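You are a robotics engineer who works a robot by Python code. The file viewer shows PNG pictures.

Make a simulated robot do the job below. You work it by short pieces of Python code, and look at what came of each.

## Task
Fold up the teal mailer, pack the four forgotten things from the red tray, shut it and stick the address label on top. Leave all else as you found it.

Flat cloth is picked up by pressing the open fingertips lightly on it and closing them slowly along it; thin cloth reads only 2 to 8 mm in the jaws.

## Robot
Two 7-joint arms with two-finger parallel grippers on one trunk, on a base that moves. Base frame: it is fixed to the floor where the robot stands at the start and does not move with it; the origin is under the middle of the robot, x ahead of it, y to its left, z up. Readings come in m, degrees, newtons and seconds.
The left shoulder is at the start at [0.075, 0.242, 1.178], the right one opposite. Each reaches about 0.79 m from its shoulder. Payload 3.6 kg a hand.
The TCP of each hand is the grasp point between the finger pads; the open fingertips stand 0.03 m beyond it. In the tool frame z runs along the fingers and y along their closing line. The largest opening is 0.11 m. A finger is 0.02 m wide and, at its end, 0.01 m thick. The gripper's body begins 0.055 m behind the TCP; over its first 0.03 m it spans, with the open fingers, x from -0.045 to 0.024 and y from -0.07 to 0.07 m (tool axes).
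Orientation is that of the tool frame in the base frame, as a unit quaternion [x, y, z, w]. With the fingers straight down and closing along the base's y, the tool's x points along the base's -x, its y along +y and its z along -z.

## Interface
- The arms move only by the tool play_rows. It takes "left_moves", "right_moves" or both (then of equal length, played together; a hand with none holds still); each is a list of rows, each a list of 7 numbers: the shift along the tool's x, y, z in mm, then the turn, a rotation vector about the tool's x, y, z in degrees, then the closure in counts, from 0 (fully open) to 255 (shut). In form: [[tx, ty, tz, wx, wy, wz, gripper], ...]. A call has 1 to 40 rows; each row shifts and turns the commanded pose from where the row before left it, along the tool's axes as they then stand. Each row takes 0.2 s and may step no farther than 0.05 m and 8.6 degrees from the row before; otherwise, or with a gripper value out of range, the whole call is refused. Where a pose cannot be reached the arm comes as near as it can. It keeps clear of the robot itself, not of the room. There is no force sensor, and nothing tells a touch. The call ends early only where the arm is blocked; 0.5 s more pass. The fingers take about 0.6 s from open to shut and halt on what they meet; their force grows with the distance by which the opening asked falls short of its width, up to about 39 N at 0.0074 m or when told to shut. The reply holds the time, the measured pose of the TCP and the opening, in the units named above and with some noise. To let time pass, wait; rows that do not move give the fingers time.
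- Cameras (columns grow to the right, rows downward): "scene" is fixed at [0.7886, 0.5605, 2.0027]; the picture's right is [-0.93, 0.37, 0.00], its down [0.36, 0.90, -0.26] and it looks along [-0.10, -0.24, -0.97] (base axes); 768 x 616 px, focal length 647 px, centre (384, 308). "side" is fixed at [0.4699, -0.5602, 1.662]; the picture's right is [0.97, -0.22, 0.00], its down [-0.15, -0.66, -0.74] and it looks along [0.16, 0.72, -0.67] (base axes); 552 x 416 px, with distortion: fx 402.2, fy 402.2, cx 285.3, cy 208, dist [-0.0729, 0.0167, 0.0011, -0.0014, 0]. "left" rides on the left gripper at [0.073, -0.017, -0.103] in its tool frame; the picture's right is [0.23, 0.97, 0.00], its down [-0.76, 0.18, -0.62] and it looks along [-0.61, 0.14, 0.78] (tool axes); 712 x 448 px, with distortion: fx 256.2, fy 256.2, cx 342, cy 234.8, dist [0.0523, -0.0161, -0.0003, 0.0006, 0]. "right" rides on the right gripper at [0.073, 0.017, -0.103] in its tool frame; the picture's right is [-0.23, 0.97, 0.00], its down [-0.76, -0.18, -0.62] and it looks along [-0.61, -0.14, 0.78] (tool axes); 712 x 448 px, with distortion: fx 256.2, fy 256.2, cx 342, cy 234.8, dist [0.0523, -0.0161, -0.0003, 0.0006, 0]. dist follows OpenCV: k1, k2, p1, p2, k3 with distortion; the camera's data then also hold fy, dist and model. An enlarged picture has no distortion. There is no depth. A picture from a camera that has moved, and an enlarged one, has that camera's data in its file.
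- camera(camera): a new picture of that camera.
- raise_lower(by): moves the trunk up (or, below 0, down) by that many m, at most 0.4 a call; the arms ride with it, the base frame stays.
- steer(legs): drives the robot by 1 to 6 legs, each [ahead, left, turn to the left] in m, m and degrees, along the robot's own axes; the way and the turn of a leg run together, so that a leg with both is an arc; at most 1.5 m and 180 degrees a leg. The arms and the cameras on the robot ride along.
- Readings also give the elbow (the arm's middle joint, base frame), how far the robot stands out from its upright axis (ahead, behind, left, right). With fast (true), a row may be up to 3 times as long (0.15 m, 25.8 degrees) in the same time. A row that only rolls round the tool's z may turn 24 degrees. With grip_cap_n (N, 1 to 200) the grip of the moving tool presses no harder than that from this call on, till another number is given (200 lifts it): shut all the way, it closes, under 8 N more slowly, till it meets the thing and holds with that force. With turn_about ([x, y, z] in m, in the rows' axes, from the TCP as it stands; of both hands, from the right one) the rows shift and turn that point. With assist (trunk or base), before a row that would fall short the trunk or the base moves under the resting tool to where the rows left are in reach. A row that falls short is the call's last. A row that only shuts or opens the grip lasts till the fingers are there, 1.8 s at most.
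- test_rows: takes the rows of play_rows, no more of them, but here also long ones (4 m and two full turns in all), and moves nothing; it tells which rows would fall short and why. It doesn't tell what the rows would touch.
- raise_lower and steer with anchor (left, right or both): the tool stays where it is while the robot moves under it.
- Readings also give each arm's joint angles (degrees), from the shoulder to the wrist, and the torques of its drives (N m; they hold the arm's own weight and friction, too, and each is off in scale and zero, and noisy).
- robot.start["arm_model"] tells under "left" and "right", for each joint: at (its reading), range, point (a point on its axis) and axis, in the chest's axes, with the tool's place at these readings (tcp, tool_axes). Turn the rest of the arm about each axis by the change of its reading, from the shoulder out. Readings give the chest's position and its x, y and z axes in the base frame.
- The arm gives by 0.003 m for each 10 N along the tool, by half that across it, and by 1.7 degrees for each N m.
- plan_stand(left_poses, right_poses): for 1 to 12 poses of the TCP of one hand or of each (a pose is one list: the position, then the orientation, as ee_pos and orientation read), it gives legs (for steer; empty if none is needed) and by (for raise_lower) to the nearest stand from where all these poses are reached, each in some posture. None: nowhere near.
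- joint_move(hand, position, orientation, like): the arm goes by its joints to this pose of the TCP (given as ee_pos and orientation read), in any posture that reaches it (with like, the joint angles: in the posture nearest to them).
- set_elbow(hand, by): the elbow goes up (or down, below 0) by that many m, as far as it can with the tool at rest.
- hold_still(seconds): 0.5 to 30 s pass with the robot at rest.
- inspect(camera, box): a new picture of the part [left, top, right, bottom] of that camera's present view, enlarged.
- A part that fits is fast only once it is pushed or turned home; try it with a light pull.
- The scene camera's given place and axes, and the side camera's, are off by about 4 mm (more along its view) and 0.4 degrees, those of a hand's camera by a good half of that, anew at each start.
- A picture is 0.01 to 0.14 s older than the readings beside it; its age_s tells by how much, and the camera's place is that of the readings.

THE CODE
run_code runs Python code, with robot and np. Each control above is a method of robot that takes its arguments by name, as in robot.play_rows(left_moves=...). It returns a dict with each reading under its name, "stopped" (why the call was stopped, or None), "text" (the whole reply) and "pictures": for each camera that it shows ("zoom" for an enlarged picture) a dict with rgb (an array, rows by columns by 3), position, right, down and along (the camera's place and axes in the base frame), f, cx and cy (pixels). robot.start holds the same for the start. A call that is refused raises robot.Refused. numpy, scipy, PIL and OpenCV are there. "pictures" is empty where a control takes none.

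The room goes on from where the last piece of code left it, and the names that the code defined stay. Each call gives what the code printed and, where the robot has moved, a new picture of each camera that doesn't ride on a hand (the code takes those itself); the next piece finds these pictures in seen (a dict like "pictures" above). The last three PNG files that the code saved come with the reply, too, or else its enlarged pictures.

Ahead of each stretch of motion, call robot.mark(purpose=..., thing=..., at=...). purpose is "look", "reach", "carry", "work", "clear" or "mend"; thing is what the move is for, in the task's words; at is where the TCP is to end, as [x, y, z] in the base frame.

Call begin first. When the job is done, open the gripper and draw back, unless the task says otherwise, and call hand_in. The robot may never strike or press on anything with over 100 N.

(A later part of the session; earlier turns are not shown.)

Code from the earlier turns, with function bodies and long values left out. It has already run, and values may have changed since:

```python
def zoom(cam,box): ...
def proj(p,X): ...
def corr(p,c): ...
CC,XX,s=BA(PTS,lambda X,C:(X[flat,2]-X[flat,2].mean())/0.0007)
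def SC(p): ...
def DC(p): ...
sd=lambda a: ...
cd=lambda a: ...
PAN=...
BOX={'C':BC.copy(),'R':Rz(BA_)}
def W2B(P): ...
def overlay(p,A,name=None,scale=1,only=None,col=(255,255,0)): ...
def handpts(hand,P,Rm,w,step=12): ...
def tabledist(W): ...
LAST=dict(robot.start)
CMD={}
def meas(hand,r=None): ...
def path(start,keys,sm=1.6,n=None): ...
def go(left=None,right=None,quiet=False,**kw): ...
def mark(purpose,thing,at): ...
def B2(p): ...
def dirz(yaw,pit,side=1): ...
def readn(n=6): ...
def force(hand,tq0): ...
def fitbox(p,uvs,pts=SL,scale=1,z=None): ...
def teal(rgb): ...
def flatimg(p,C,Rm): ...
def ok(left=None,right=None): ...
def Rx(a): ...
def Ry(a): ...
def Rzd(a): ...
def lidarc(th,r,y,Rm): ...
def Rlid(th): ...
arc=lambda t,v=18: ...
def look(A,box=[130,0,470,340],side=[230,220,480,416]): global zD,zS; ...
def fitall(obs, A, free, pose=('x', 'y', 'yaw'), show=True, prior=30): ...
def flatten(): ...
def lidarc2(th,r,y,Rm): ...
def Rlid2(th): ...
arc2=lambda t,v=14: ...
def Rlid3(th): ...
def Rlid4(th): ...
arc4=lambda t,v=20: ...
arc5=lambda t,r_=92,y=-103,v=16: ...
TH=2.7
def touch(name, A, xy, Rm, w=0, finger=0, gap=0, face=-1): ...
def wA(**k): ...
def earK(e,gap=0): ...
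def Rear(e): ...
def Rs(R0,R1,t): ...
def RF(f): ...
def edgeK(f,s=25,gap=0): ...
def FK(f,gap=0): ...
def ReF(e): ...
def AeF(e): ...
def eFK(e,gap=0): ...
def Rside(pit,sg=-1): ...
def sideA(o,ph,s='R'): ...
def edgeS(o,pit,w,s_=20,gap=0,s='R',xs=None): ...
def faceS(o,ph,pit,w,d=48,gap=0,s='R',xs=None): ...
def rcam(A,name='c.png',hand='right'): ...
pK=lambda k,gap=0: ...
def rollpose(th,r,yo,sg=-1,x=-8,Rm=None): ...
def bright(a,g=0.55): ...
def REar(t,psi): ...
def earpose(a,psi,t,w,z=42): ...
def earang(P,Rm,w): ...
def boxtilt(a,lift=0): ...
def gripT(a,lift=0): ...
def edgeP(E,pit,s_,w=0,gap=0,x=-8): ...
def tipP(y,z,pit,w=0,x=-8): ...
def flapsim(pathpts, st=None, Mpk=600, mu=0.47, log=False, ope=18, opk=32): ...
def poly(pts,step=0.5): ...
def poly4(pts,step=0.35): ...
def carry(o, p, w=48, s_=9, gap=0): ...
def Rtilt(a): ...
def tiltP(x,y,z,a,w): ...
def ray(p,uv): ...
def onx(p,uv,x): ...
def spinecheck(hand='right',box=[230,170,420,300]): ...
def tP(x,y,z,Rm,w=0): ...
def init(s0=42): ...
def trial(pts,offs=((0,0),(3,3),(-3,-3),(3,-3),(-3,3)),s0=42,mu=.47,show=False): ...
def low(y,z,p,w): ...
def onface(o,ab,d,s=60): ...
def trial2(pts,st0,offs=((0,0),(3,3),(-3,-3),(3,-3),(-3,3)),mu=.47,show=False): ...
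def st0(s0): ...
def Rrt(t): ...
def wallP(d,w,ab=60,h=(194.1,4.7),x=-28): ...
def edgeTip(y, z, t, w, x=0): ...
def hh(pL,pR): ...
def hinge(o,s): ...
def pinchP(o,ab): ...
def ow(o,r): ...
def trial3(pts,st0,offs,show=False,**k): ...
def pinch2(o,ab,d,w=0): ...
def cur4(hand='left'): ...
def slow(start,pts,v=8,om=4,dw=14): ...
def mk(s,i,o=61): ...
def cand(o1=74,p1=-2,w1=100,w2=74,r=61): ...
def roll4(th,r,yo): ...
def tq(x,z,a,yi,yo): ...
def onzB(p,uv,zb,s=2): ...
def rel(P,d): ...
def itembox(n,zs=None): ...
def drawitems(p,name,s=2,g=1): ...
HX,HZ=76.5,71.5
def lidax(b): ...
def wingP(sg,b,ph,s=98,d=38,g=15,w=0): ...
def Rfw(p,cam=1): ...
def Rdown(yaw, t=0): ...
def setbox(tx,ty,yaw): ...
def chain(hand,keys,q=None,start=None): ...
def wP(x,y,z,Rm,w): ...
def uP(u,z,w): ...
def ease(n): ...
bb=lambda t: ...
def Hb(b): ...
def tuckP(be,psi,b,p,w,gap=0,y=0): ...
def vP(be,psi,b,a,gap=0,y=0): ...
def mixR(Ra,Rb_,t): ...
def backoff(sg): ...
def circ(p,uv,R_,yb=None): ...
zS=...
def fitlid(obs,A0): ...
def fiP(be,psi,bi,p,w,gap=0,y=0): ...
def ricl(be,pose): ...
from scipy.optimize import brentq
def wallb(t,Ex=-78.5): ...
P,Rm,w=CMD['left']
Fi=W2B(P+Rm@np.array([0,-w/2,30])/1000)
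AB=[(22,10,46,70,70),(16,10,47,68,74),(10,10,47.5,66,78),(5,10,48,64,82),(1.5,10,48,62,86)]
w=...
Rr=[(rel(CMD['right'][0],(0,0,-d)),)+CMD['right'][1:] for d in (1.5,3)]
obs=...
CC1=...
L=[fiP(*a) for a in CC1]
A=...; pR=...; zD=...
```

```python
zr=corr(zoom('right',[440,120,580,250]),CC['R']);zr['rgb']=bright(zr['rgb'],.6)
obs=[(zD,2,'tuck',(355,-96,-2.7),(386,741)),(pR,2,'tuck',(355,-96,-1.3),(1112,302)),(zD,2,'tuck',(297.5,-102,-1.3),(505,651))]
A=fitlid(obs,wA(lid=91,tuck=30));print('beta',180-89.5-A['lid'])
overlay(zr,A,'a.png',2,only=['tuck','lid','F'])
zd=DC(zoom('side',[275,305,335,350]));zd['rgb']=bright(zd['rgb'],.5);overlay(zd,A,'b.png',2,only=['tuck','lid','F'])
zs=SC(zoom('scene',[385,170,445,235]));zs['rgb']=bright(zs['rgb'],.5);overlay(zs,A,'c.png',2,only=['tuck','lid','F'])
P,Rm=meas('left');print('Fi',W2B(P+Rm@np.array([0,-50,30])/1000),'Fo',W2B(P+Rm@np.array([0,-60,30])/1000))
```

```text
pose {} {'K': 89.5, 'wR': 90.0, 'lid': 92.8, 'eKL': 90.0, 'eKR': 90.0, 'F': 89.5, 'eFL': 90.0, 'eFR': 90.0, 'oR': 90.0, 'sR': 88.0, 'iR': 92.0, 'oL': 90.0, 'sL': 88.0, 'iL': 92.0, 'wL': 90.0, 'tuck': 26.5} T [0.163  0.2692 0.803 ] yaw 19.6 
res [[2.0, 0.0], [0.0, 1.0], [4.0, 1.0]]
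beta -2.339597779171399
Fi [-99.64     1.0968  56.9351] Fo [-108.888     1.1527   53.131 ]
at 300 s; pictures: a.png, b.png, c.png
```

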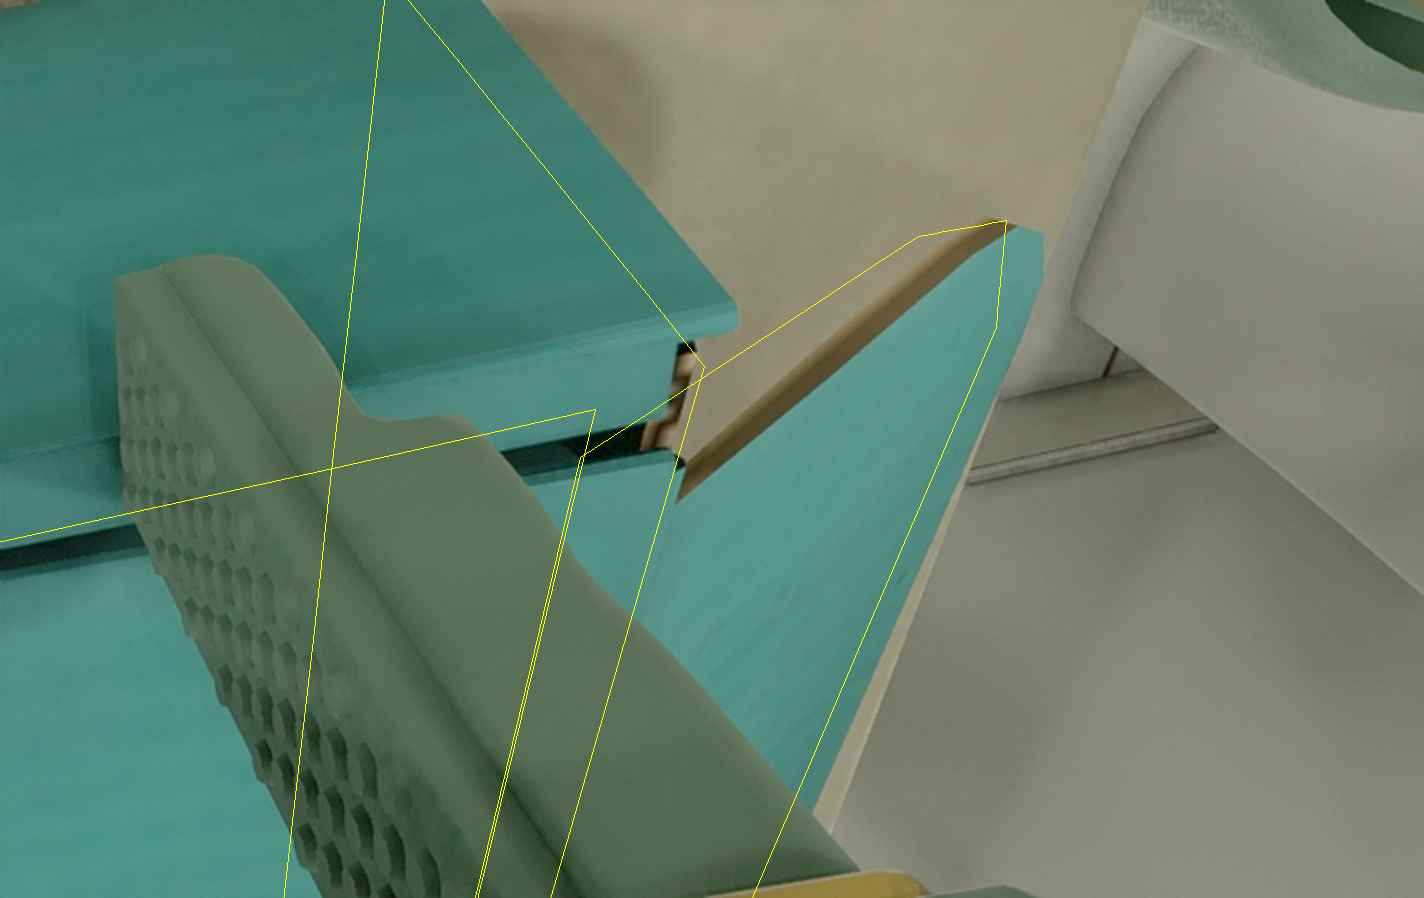

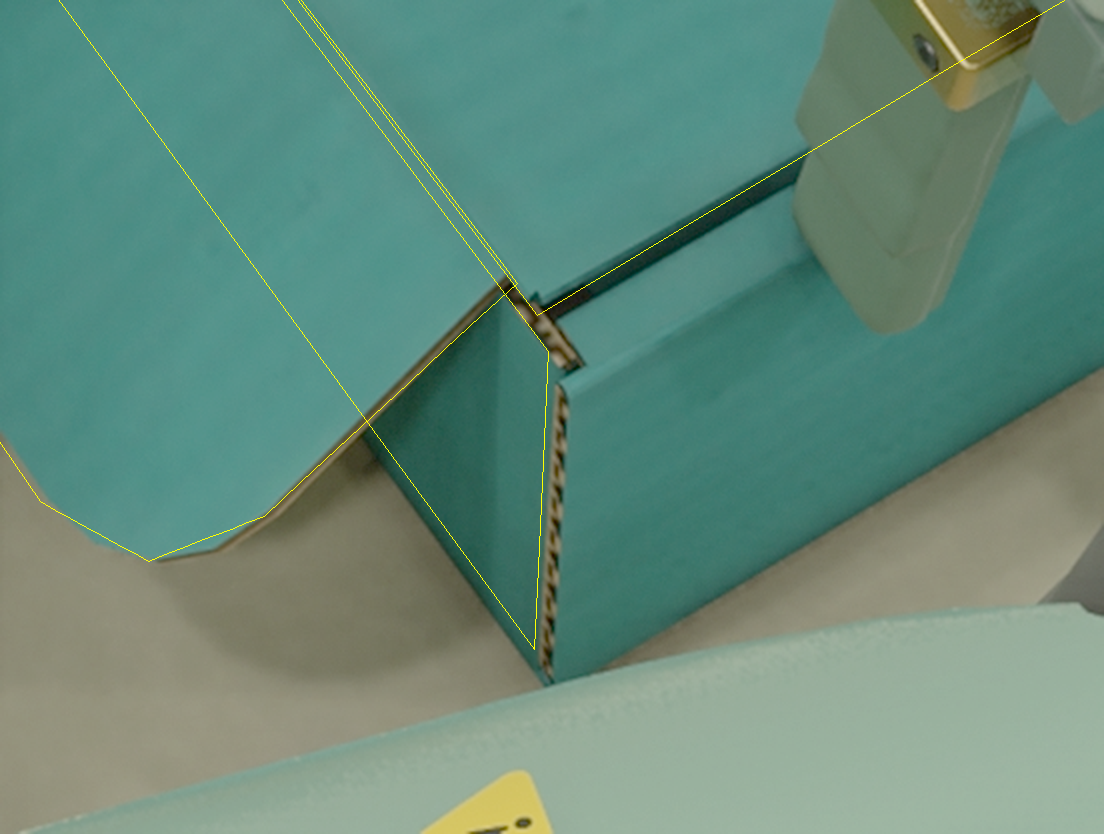

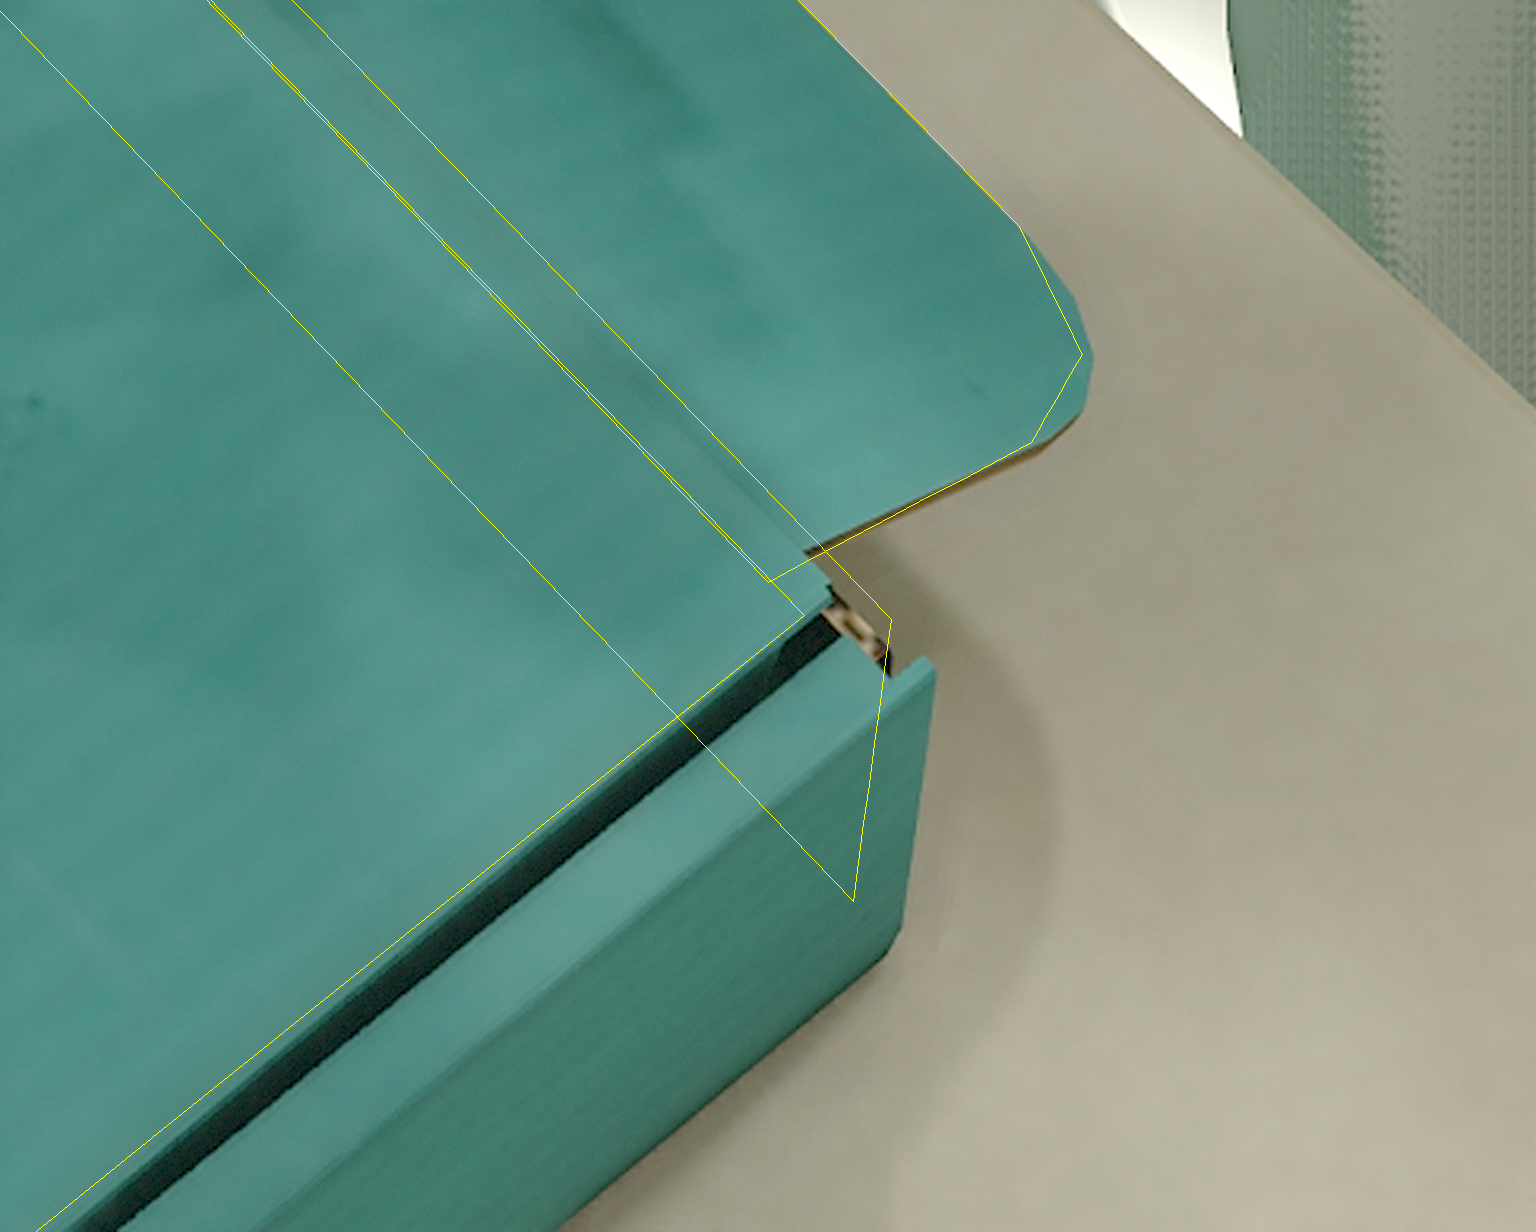

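```python
print({k:PAN[k][:3] for k in ('lid','tuck')})
LL=151.5
def Hb(b): return np.array([HX-LL*cd(b),HZ+LL*sd(b)])
def FiP(x,z,p,w,y=0):
    c=np.array([sd(p),cd(p)]);T_=np.array([x,z])+w/2*c;return tP(T_[0],y,T_[1],Rfw(p),w)
def onT(be,t,b): return Hb(be)+b*np.array([-cd(t),sd(t)])+TH*np.array([sd(t),cd(t)])
D=[(-37,33,65,102),(-41,39,62,104),(-46,45,59,106),(-51,50,56,108),(-56,53,54,108),(-60,55,52,108),(-63,56,51,108),(-64,56,51,108)]
L=[FiP(*(onT(-0.3,t,b)+[3.5,-1]),p,w) for t,b,p,w in D]
for a,p in zip(D,L): print(a,W2B(p[0]).round(),W2B(p[0]+p[1]@np.array([0,-p[2]/2,30])/1000).round(1),'rear gap',ricl(0,p),round(tabledist(handpts('left',*p))))
if ok(left=L):
    mark('work','tuck flap of the teal mailer',L[-1][0])
    go(left=L)
    A=wA(lid=90.5,tuck=62)
    pL=rcam(A,'a.png','left');zD=DC(zoom('side',[230,230,370,360]));overlay(zD,A,'b.png',2);pR=rcam(A,'c.png','right')
    P,Rm=meas('left');print('Fi',W2B(P+Rm@np.array([0,-54,30])/1000))
```

```text
{'lid': ('K', (148, 0), (0, -1, 0)), 'tuck': ('lid', (297.5, 0), (0, -1, 0))}
(-37, 33, 65, 102) [-66.  -0. 101.] [-99.5  -0.   52. ] rear gap 20.9 50
(-41, 39, 62, 104) [-71.   0.  97.] [-102.7    0.    46.2] rear gap 20.8 43
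(-46, 45, 59, 106) [-75.  -0.  92.] [-104.7   -0.    39.2] rear gap 19.6 36
(-51, 50, 56, 108) [-77.  -0.  88.] [-105.1   -0.    32.5] rear gap 18.7 29
(-56, 53, 54, 108) [-77.   0.  83.] [-103.4    0.    27.3] rear gap 16.6 23
(-60, 55, 52, 108) [-77.   0.  80.] [-101.3    0.    23.4] rear gap 15.7 19
(-63, 56, 51, 108) [-76.   0.  78.] [-99.3  -0.   21. ] rear gap 14.8 17
(-64, 56, 51, 108) [-75.  -0.  78.] [-98.5  -0.   20.6] rear gap 14.3 16
left 8 rows: every row is in reach | own (array([  88.,   11., -109.,  111.,   68., -105.,   55.]), array([ 0. ,  0. , 24.9,  6.7]))
t 302.1 rows 8
left B [-83.5  -2.1  83.9] err mm [-8.1 -2.1  6. ] deg [ 0.2  1.5 -0. ] w 107.7 q [111, -2, -130, 112, 73, -82, 65]
right B [  14.4 -128.5   99.6] err mm [-0.6  0.2  9.5] deg [ 0.5 -0.2  0. ] w 89.6 q [106, 25, -119, 82, 127, -69, -22]
Fi [-108.0095   -1.8694   27.2111]
at 302 s; pictures: scene, side, a.png, b.png, c.png
```

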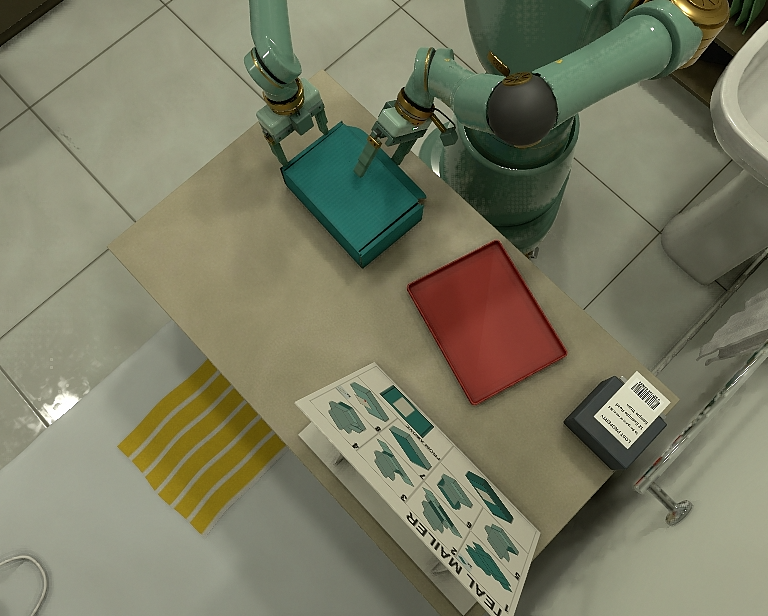

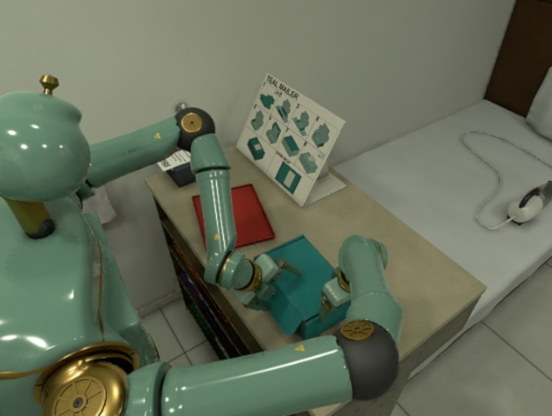

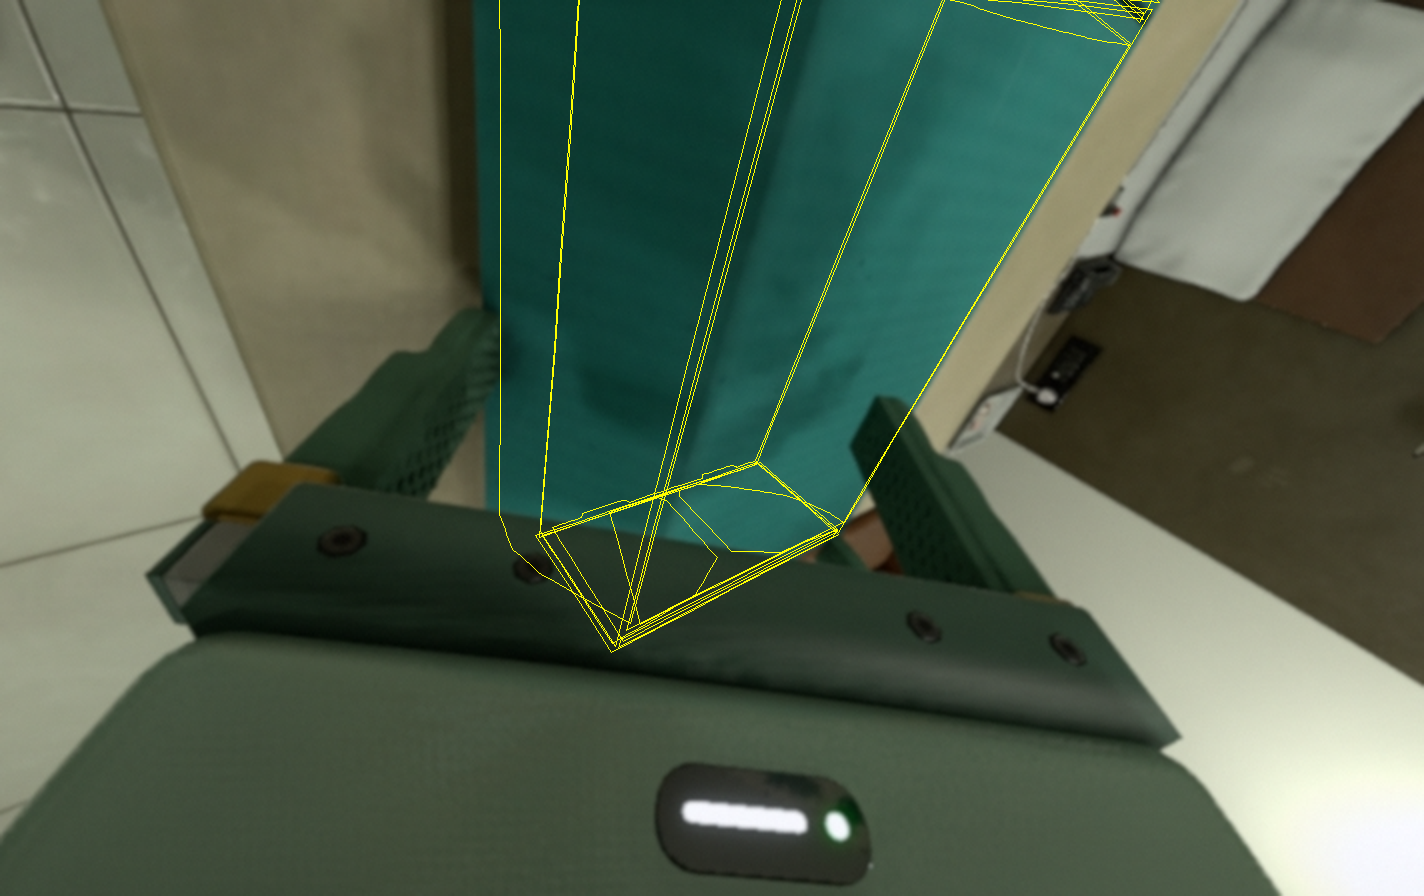

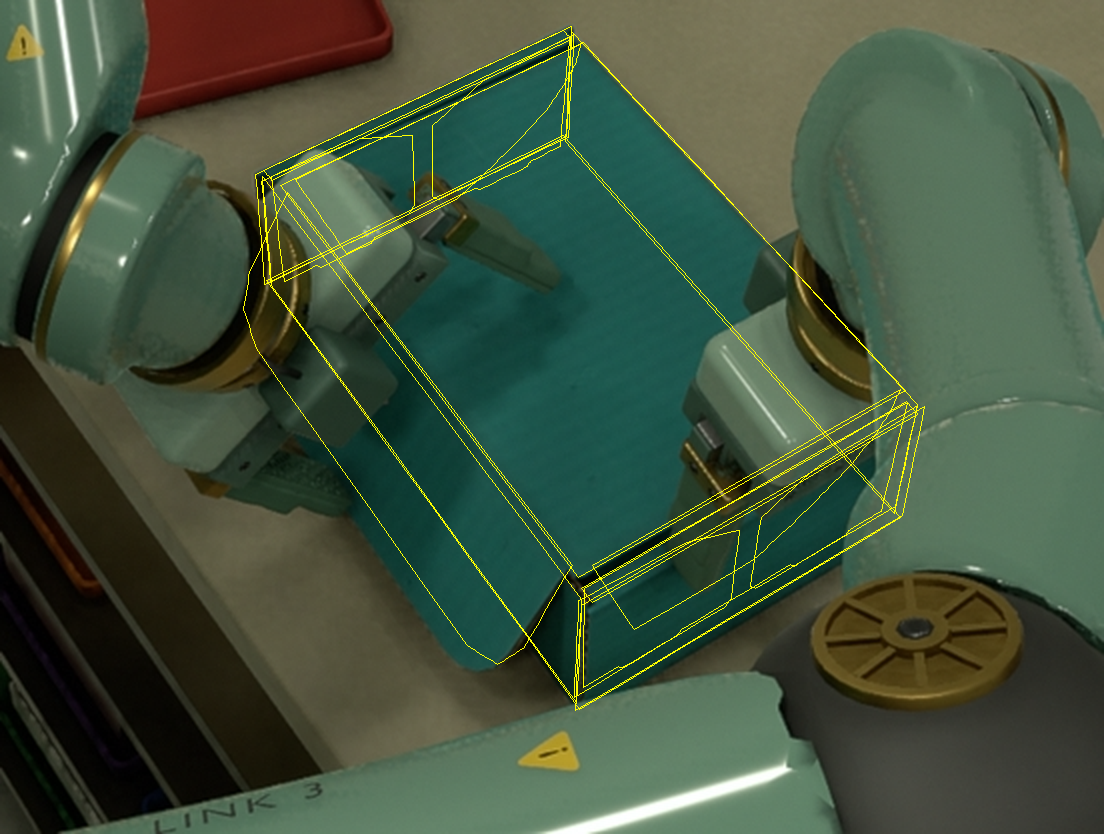

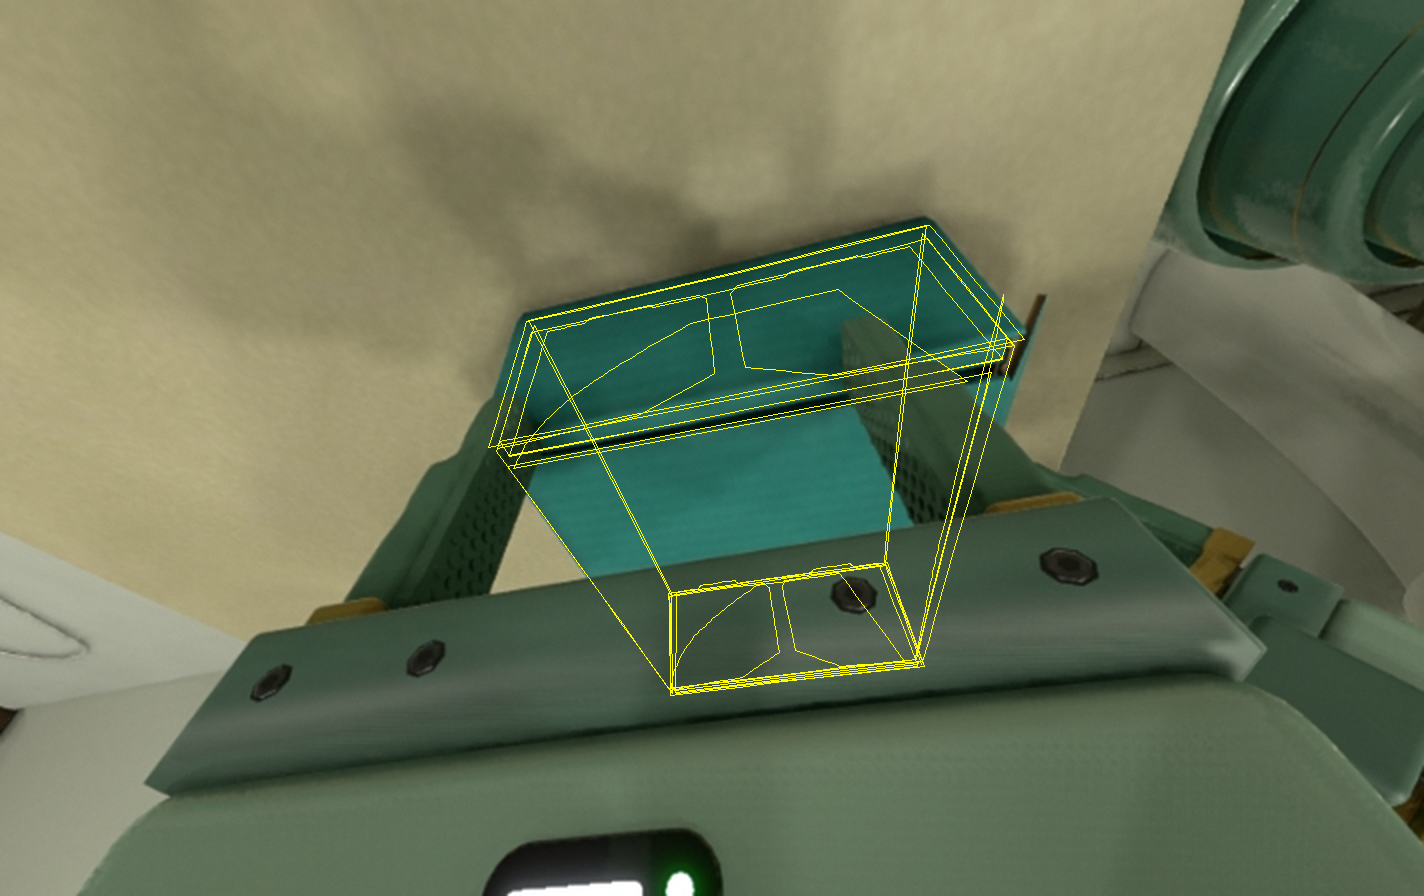

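```python
import inspect as _ins
from PIL import Image
pS=robot.camera(camera='scene')['pictures']['scene']; pD=robot.camera(camera='side')['pictures']['side']
pR=robot.camera(camera='right')['pictures']['right']; pL=robot.camera(camera='left')['pictures']['left']
z1=zoom('side',[220,200,400,370])
Image.fromarray(z1['rgb']).save('a.png')
Image.fromarray(pR['rgb']).resize((1424,896)).save('b.png')
Image.fromarray(pL['rgb']).resize((1424,896)).save('c.png')
for h in ('left','right'):
    P,Rm=meas(h);print(h,W2B(P).round(1),W2B(CMD[h][0]).round(1),CMD[h][2],LAST.get(h+'_gripper_opening', None))
print([k for k in LAST.keys()])
```

```text
left [-83.5  -2.1  83.9] [-75.4  -0.   77.9] 108 None
right [  14.4 -128.5   99.6] [  15.  -128.7   90.1] 90.0 None
['stopped', 'text', 'time', 'left_ee_pos', 'left_orientation', 'left_gripper_width', 'left_joint angles', 'left_joint torques', 'left_elbow', 'right_ee_pos', 'right_orientation', 'right_gripper_width', 'right_joint angles', 'right_joint torques', 'right_elbow', 'trunk travel left (down, up)', 'robot x, y, heading', 'stands out', 'chest position', 'chest axes', 'pictures', 'arm_model', "left joints allow a turn about the tool's z of", "right joints allow a turn about the tool's z of", 'right hand out of reach, approached as far as the arm can']
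at 302 s; pictures: a.png, b.png, c.png
```

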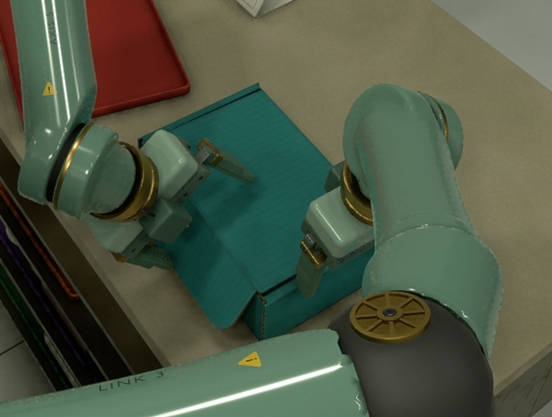

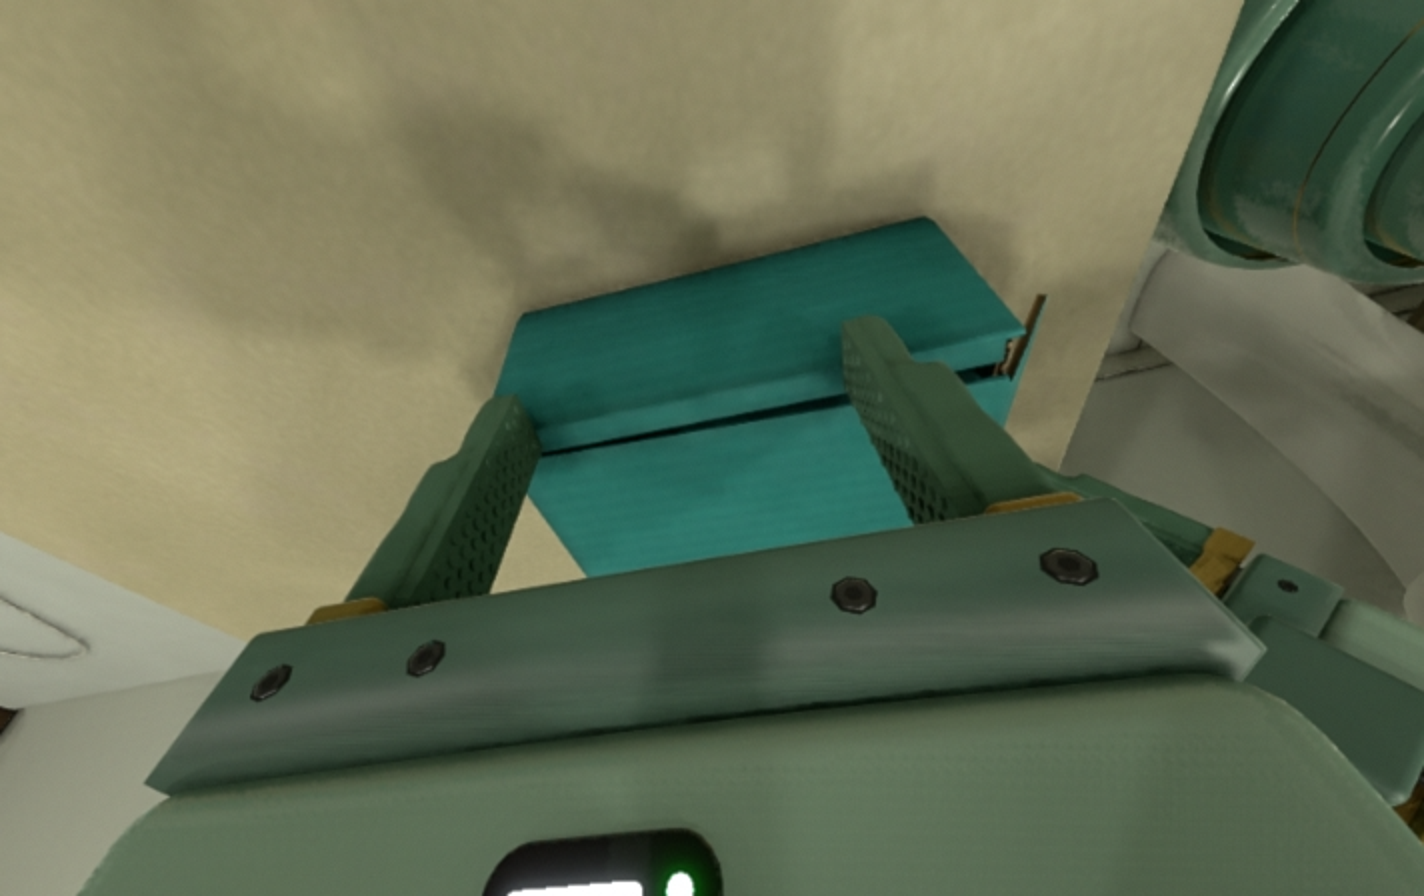

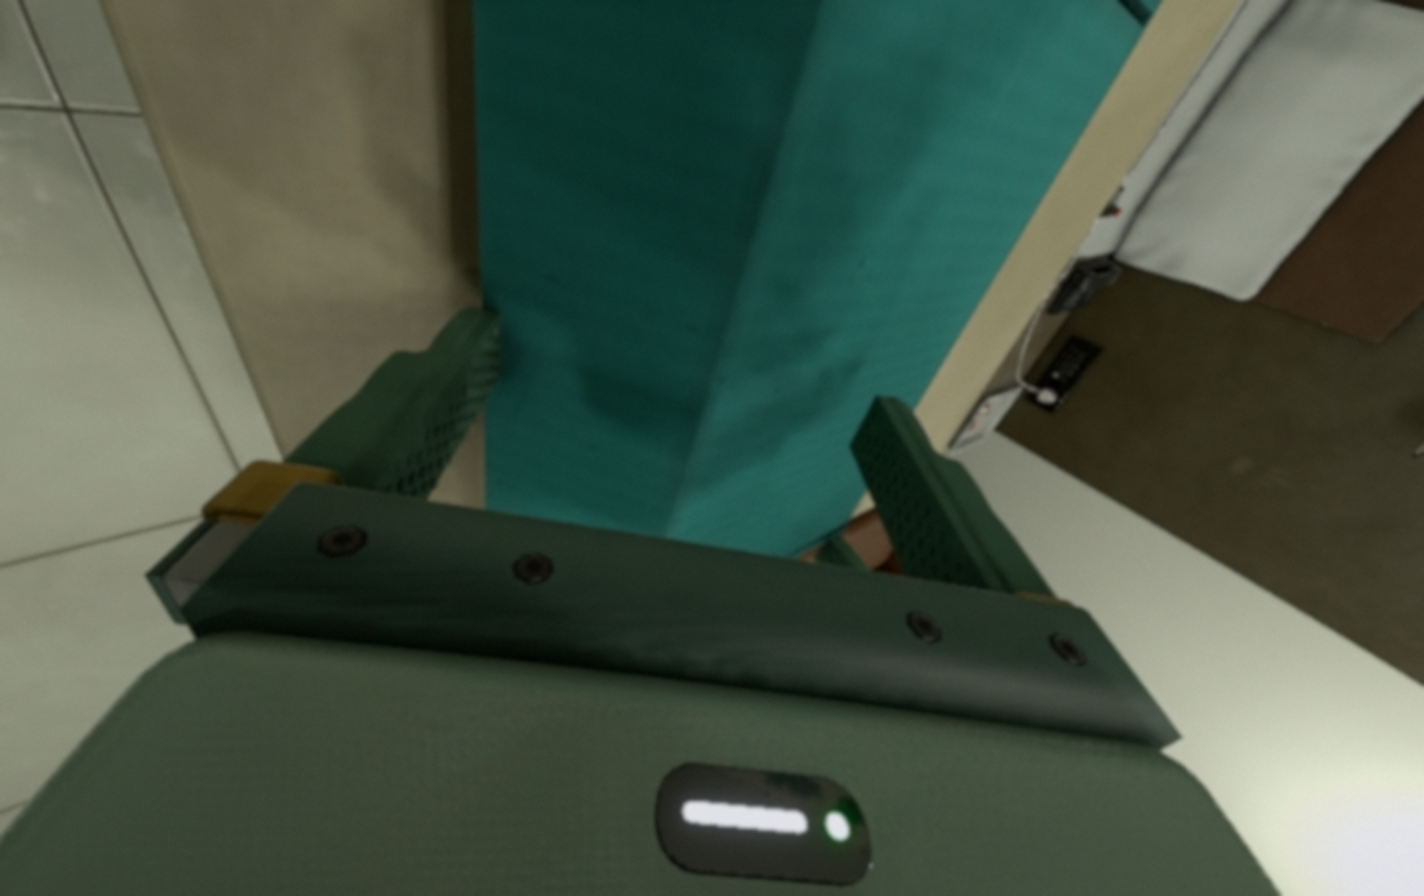

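```python
print({k:(v if k in('tuck','wR','lid','F') else '') for k,v in PAN.items()})
zL=zoom('left',[180,100,330,250]);Image.fromarray(zL['rgb']).save('a.png');print(zL['rgb'].shape,zL['f'],zL['cx'],zL['cy'])
zR=zoom('right',[440,90,580,230]);Image.fromarray(zR['rgb']).save('b.png');print(zR['rgb'].shape)
print(LAST['left_gripper_width'])
```

```text
{'base': '', 'F': ('base', (-76.5, 0), (0, 1, 0), [(-76.5, -115), (-76.5, 115), (-147.5, 115), (-147.5, -115)]), 'K': '', 'lid': ('K', (148, 0), (0, -1, 0), [(148, -107), (148, 107), (297.5, 107), (297.5, -107)]), 'tuck': ('lid', (297.5, 0), (0, -1, 0), [(297.5, 102), (340, 102), (355, 96), (362, 80), (362, -80), (355, -96), (340, -102), (297.5, -102)]), 'eFL': '', 'eKL': '', 'wL': '', 'oL': '', 'sL': '', 'iL': '', 'eFR': '', 'eKR': '', 'wR': ('lid', (0, -107), (-1, 0, 0), [(150, -107), (152, -117), (158, -128), (167, -139), (180, -149), (195, -159), (213, -169), (269, -169), (291, -107)]), 'oR': '', 'sR': '', 'iR': ''}
(449, 712, 3) 776.6 615.4 403.0
(449, 712, 3)
0.1077
at 302 s; pictures: a.png, b.png
```

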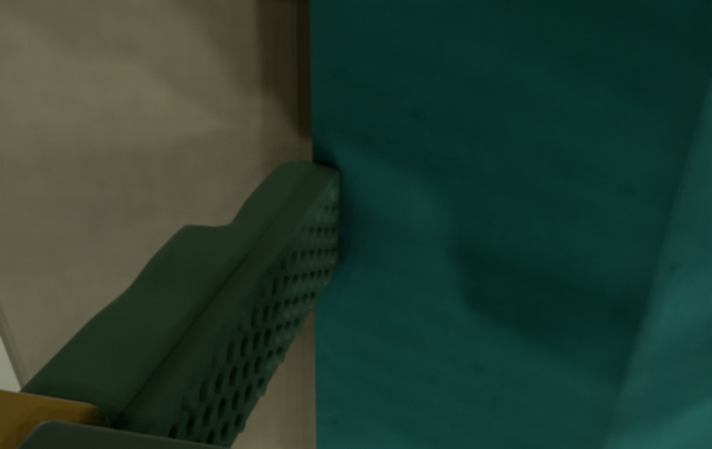

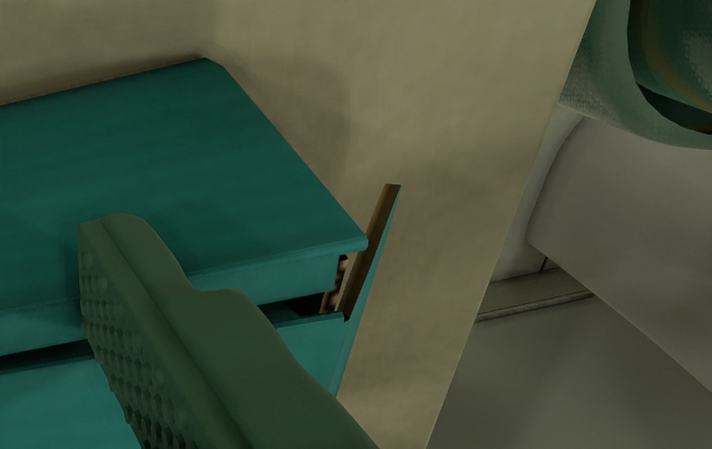

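```python
def plane_xz(p,uv1,uv2):
    # line along box y seen at two pixels -> line in the box x-z plane through the camera (point, direction)
    o,d1=ray(p,uv1);_,d2=ray(p,uv2);o=W2B(o);d1=d1@BOX['R'];d2=d2@BOX['R']
    n=np.cross(d1,d2);n/=np.linalg.norm(n);return o,n
def FiM(r=None):
    P,Rm=meas('left',r);w=(r or LAST)['left_gripper_width']*1000
    return W2B(P+Rm@np.array([0,-w/2,30])/1000),W2B(P+Rm@np.array([0,w/2,30])/1000),np.degrees(np.arctan2(-(BOX['R'].T@Rm)[2,2],(BOX['R'].T@Rm)[0,2]))
Fi,Ri,pm=FiM();print(Fi.round(1),Ri.round(1),pm)
zl=corr(zL,CC['L'])
P,Rm=meas('left');w=107.7
for x in(10,-10):print('corner px',proj(zl,P+Rm@np.array([x,-w/2,30])/1000).round(1))
o,n=plane_xz(zl,(311,0),(316,448));print('edge plane',o.round(1),n.round(3))
o2,n2=plane_xz(zl,(340,172),(339,262));print('corner plane',n2.round(3),'Fi off',(Fi-o2)@n2)
o3,n3=plane_xz(zl,(711,70),(605,448));print('crease plane',n3.round(3))
for t in(-52,-55,-58):
    dr=np.array([-cd(t),0,sd(t)]);
    o_,d_=ray(zl,(339.5,217));d_=d_@BOX['R'];o_=W2B(o_);s=(Fi[1]-o_[1])/d_[1];Fv=o_+s*d_
    print(t,'Fv',Fv.round(1),'gap',(o-Fv)@n/(dr@n),'to crease',(o3-Fv)@n3/(dr@n3))
zr=corr(zR,CC['R'])
for nm,uv,y in(('outer corner end of straight',(400,186),-102),('inner',(386,184),-102),('hinge outer',(346,322),-102)):
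    o_,d_=ray(zr,uv);d_=d_@BOX['R'];o_=W2B(o_);print(nm,(o_+(y-o_[1])/d_[1]*d_).round(1))
```

```text
[-107.9   -1.9   27.3] [-22.5  -2.2  92.9] 52.46295471928055
corner px [[338.4 183.8]]
corner px [[337.2 278.1]]
edge plane [-161.5   74.4  157.6] [-0.936  0.    -0.352]
corner plane [-0.924  0.    -0.383] Fi off 0.2786301113078374
crease plane [-0.679 -0.011 -0.734]
-52 Fv [-105.2   -1.9   21.4] gap 5.594805352369189 to crease -62.67621324730203
-55 Fv [-105.2   -1.9   21.4] gap 5.787361456181705 to crease -63.03950619330951
-58 Fv [-105.2   -1.9   21.4] gap 6.010706536679428 to crease -63.58232601746841
outer corner end of straight [-104.4 -102.    33.8]
inner [-102.4 -102.    32.2]
hinge outer [ -78.5 -102.    69.9]
at 302 s; pictures: none, as the robot has not moved
```

```python
def gapL(show='a.png'):
    z=zoom('left',[180,100,330,250]);Image.fromarray(z['rgb']).save(show);return corr(z,CC['L'])
tgt=FiP(-104.6,20.7,57.5,108)
ps=path(CMD['left'],slow(CMD['left'],[tgt],v=3,om=2),sm=1)
if ok(left=ps):
    mark('work','tuck flap of the mailer',tgt[0]);r=go(left=ps)
    Fi,Ri,pm=FiM();print(Fi.round(1),Ri.round(1),pm)
    zl=gapL();zR=zoom('right',[440,90,580,230]);Image.fromarray(zR['rgb']).save('b.png')
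```

```text
left 5 rows: every row is in reach | own (array([  93.,   10., -111.,  109.,   74.,  -97.,   50.]), array([ 0. ,  0. , 21.7,  6.2]))
t 303.4 rows 5
left B [-78.2  -0.7  76.3] err mm [-3.  -0.7  1.3] deg [0.1 0.8 0. ] w 108.0 q [111, 1, -128, 110, 77, -77, 56]
right B [  14.5 -128.5   99.5] err mm [-0.5  0.2  9.4] deg [ 0.6 -0.1  0.1] w 89.6 q [106, 25, -119, 82, 127, -69, -22]
[-108.3   -0.6   22.4] [-16.5  -0.7  79.2] 58.26041637169353
at 303 s; pictures: scene, side, a.png, b.png
```

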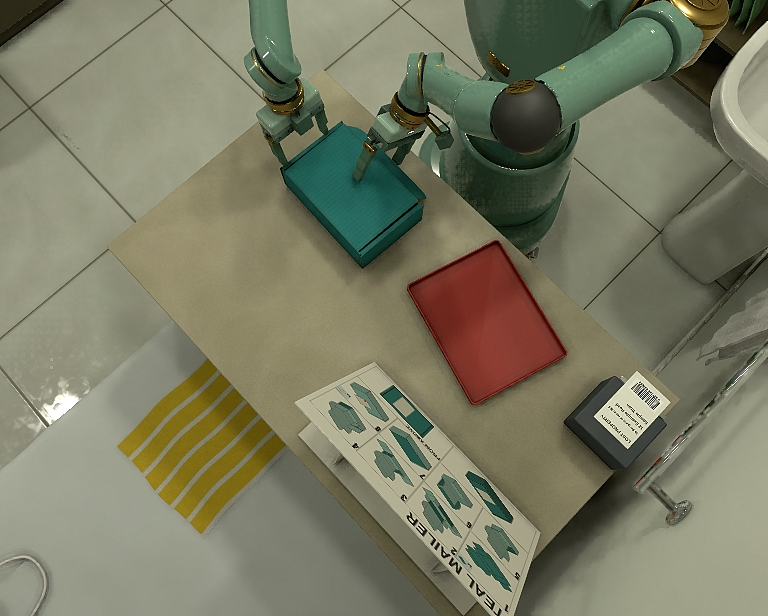

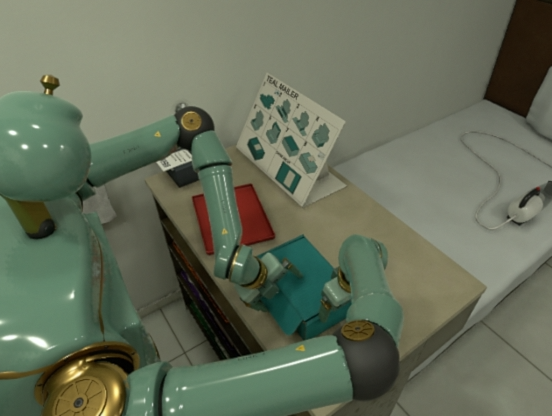

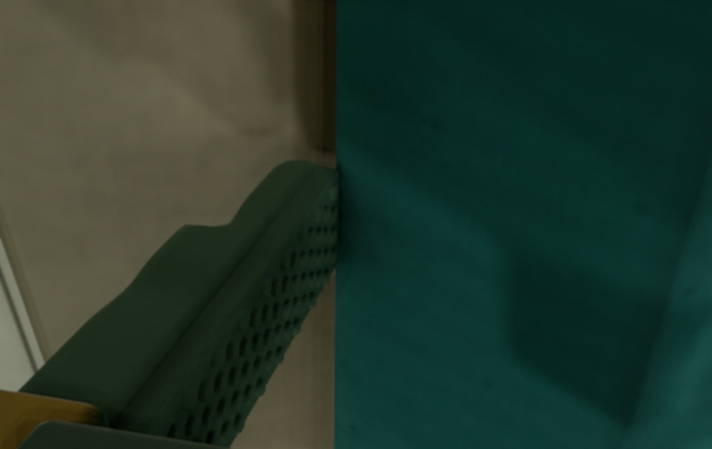

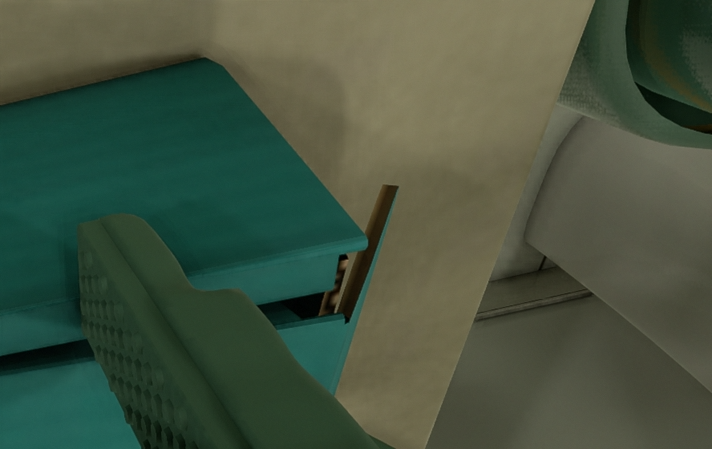

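```python
tgt=FiP(-104.6-0.57*2.2,20.7-0.82*2.2,56.8,108)
ps=path(CMD['left'],slow(CMD['left'],[tgt],v=1.2,om=1),sm=0.5)
mark('work','tuck flap of the mailer',tgt[0]);r=go(left=ps)
Fi,Ri,pm=FiM();print(Fi.round(1),Ri.round(1),pm)
zl=gapL();zR=zoom('right',[440,90,580,230]);Image.fromarray(zR['rgb']).save('b.png')
```

```text
t 304.4 rows 3
left B [-79.7   1.5  74.3] err mm [-2.6  1.5  0.7] deg [-0.1  0.7  0.1] w 108.4 q [110, 0, -129, 110, 75, -77, 58]
right B [  14.5 -128.4   99.5] err mm [-0.5  0.3  9.4] deg [ 0.7 -0.   0.1] w 89.6 q [106, 25, -119, 82, 127, -68, -22]
[-109.3    1.4   19.9] [-17.9   1.6  78.1] 57.52069833613708
at 304 s; pictures: scene, side, a.png, b.png
```

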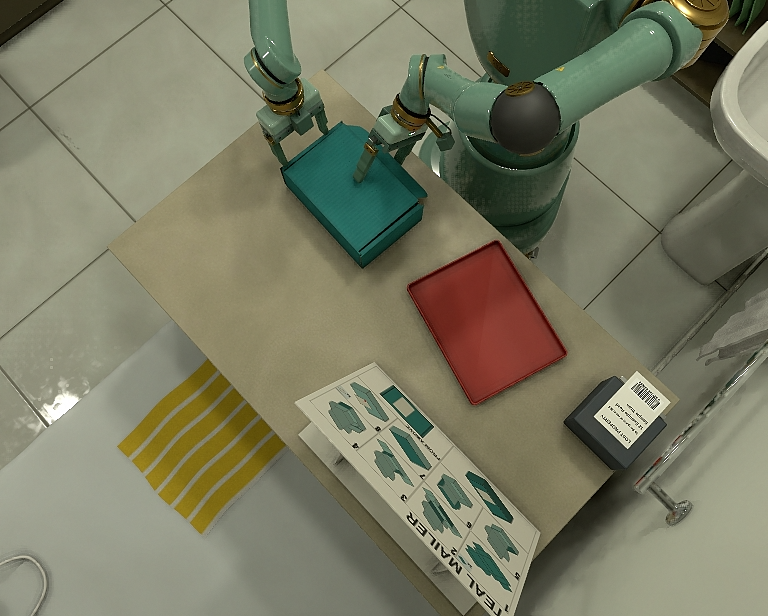

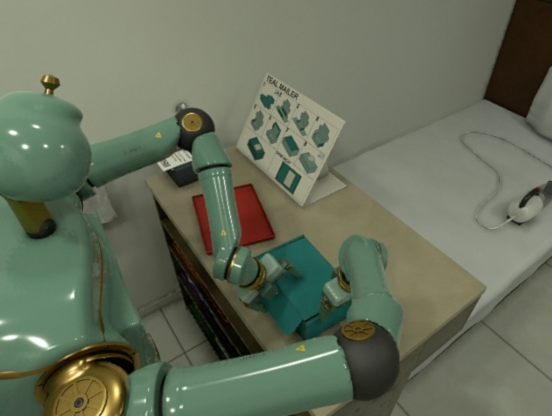

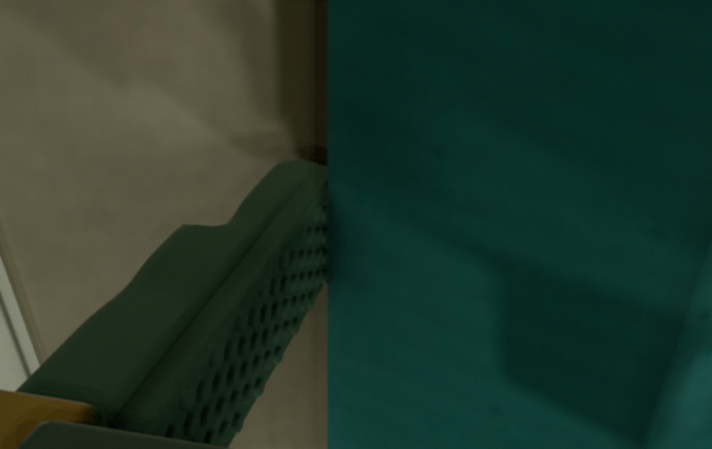

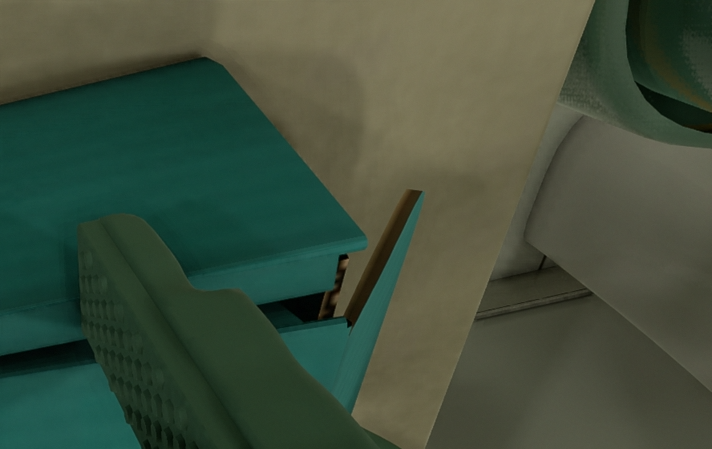

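```python
def eOn(zl,uv):
    P,Rm=meas('left');w=LAST['left_gripper_width']*1000;o,d=ray(zl,uv);o=Rm.T@(o-P)*1000;d=Rm.T@d
    s=(-w/2-o[1])/d[1];return (o+s*d).round(1)
print('corner',eOn(zl,(338,170)),'edge',eOn(zl,(328,185)),eOn(zl,(328,280)))
zr=corr(zR,CC['R'])
def rp(zr,uv,y):
    o_,d_=ray(zr,uv);d_=d_@BOX['R'];o_=W2B(o_);return (o_+(y-o_[1])/d_[1]*d_).round(1)
a_=rp(zr,(423,192),-104);b_=rp(zr,(352,326),-104);print(a_,b_,np.degrees(np.arctan2(a_[2]-b_[2],b_[0]-a_[0])))
L2=63.5
def ikE(x,z):
    dx,dz=HX-x,z-HZ;r=np.hypot(dx,dz);l2=np.hypot(L2,TH);ps_=np.degrees(np.arccos(np.clip((r*r-LL**2-l2**2)/(2*LL*l2),-1,1)))
    be=np.degrees(np.arctan2(dz,dx)+np.arcsin(l2*sd(ps_)/r));return be,ps_+np.degrees(np.arctan2(TH,L2))
Fi,Ri,pm=FiM()
for e in(2,3,4,5):print(e,np.round(ikE(Fi[0]-e*cd(pm),Fi[2]+e*sd(pm)),1))
for E in[(-105,35),(-98,50),(-92,65),(-86,78),(-78,84),(-70,84),(-66,80),(-66,75),(-66,68)]:
    be,ps_=ikE(*E);print(E,round(be,1),round(ps_,1),'t',round(be-ps_,1),'H',Hb(be).round(1))
```

```text
corner [ 12.2 -54.2  28.2] edge [ 12.  -54.2  22. ] [ -6.9 -54.2  21.9]
[-105.2 -104.    40.1] [ -77.6 -104.    73.3] -50.26239539959511
2 [ 1.1 59.6]
3 [ 1.3 59.2]
4 [ 1.4 58.8]
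5 [ 1.6 58.3]
(-105, 35) 7.2 70.2 t -63.1 H [-73.8  90.4]
(-98, 50) 13.7 80.7 t -67.0 H [-70.7 107.4]
(-92, 65) 19.9 88.1 t -68.3 H [-66. 123.]
(-86, 78) 25.3 94.1 t -68.8 H [-60.5 136.2]
(-78, 84) 28.5 101.3 t -72.8 H [-56.6 143.8]
(-70, 84) 29.4 108.6 t -79.2 H [-55.5 145.9]
(-66, 80) 28.1 112.5 t -84.4 H [-57.1 142.9]
(-66, 75) 26.1 112.7 t -86.6 H [-59.5 138.2]
(-66, 68) 23.3 112.7 t -89.4 H [-62.6 131.5]
at 304 s; pictures: none, as the robot has not moved
```

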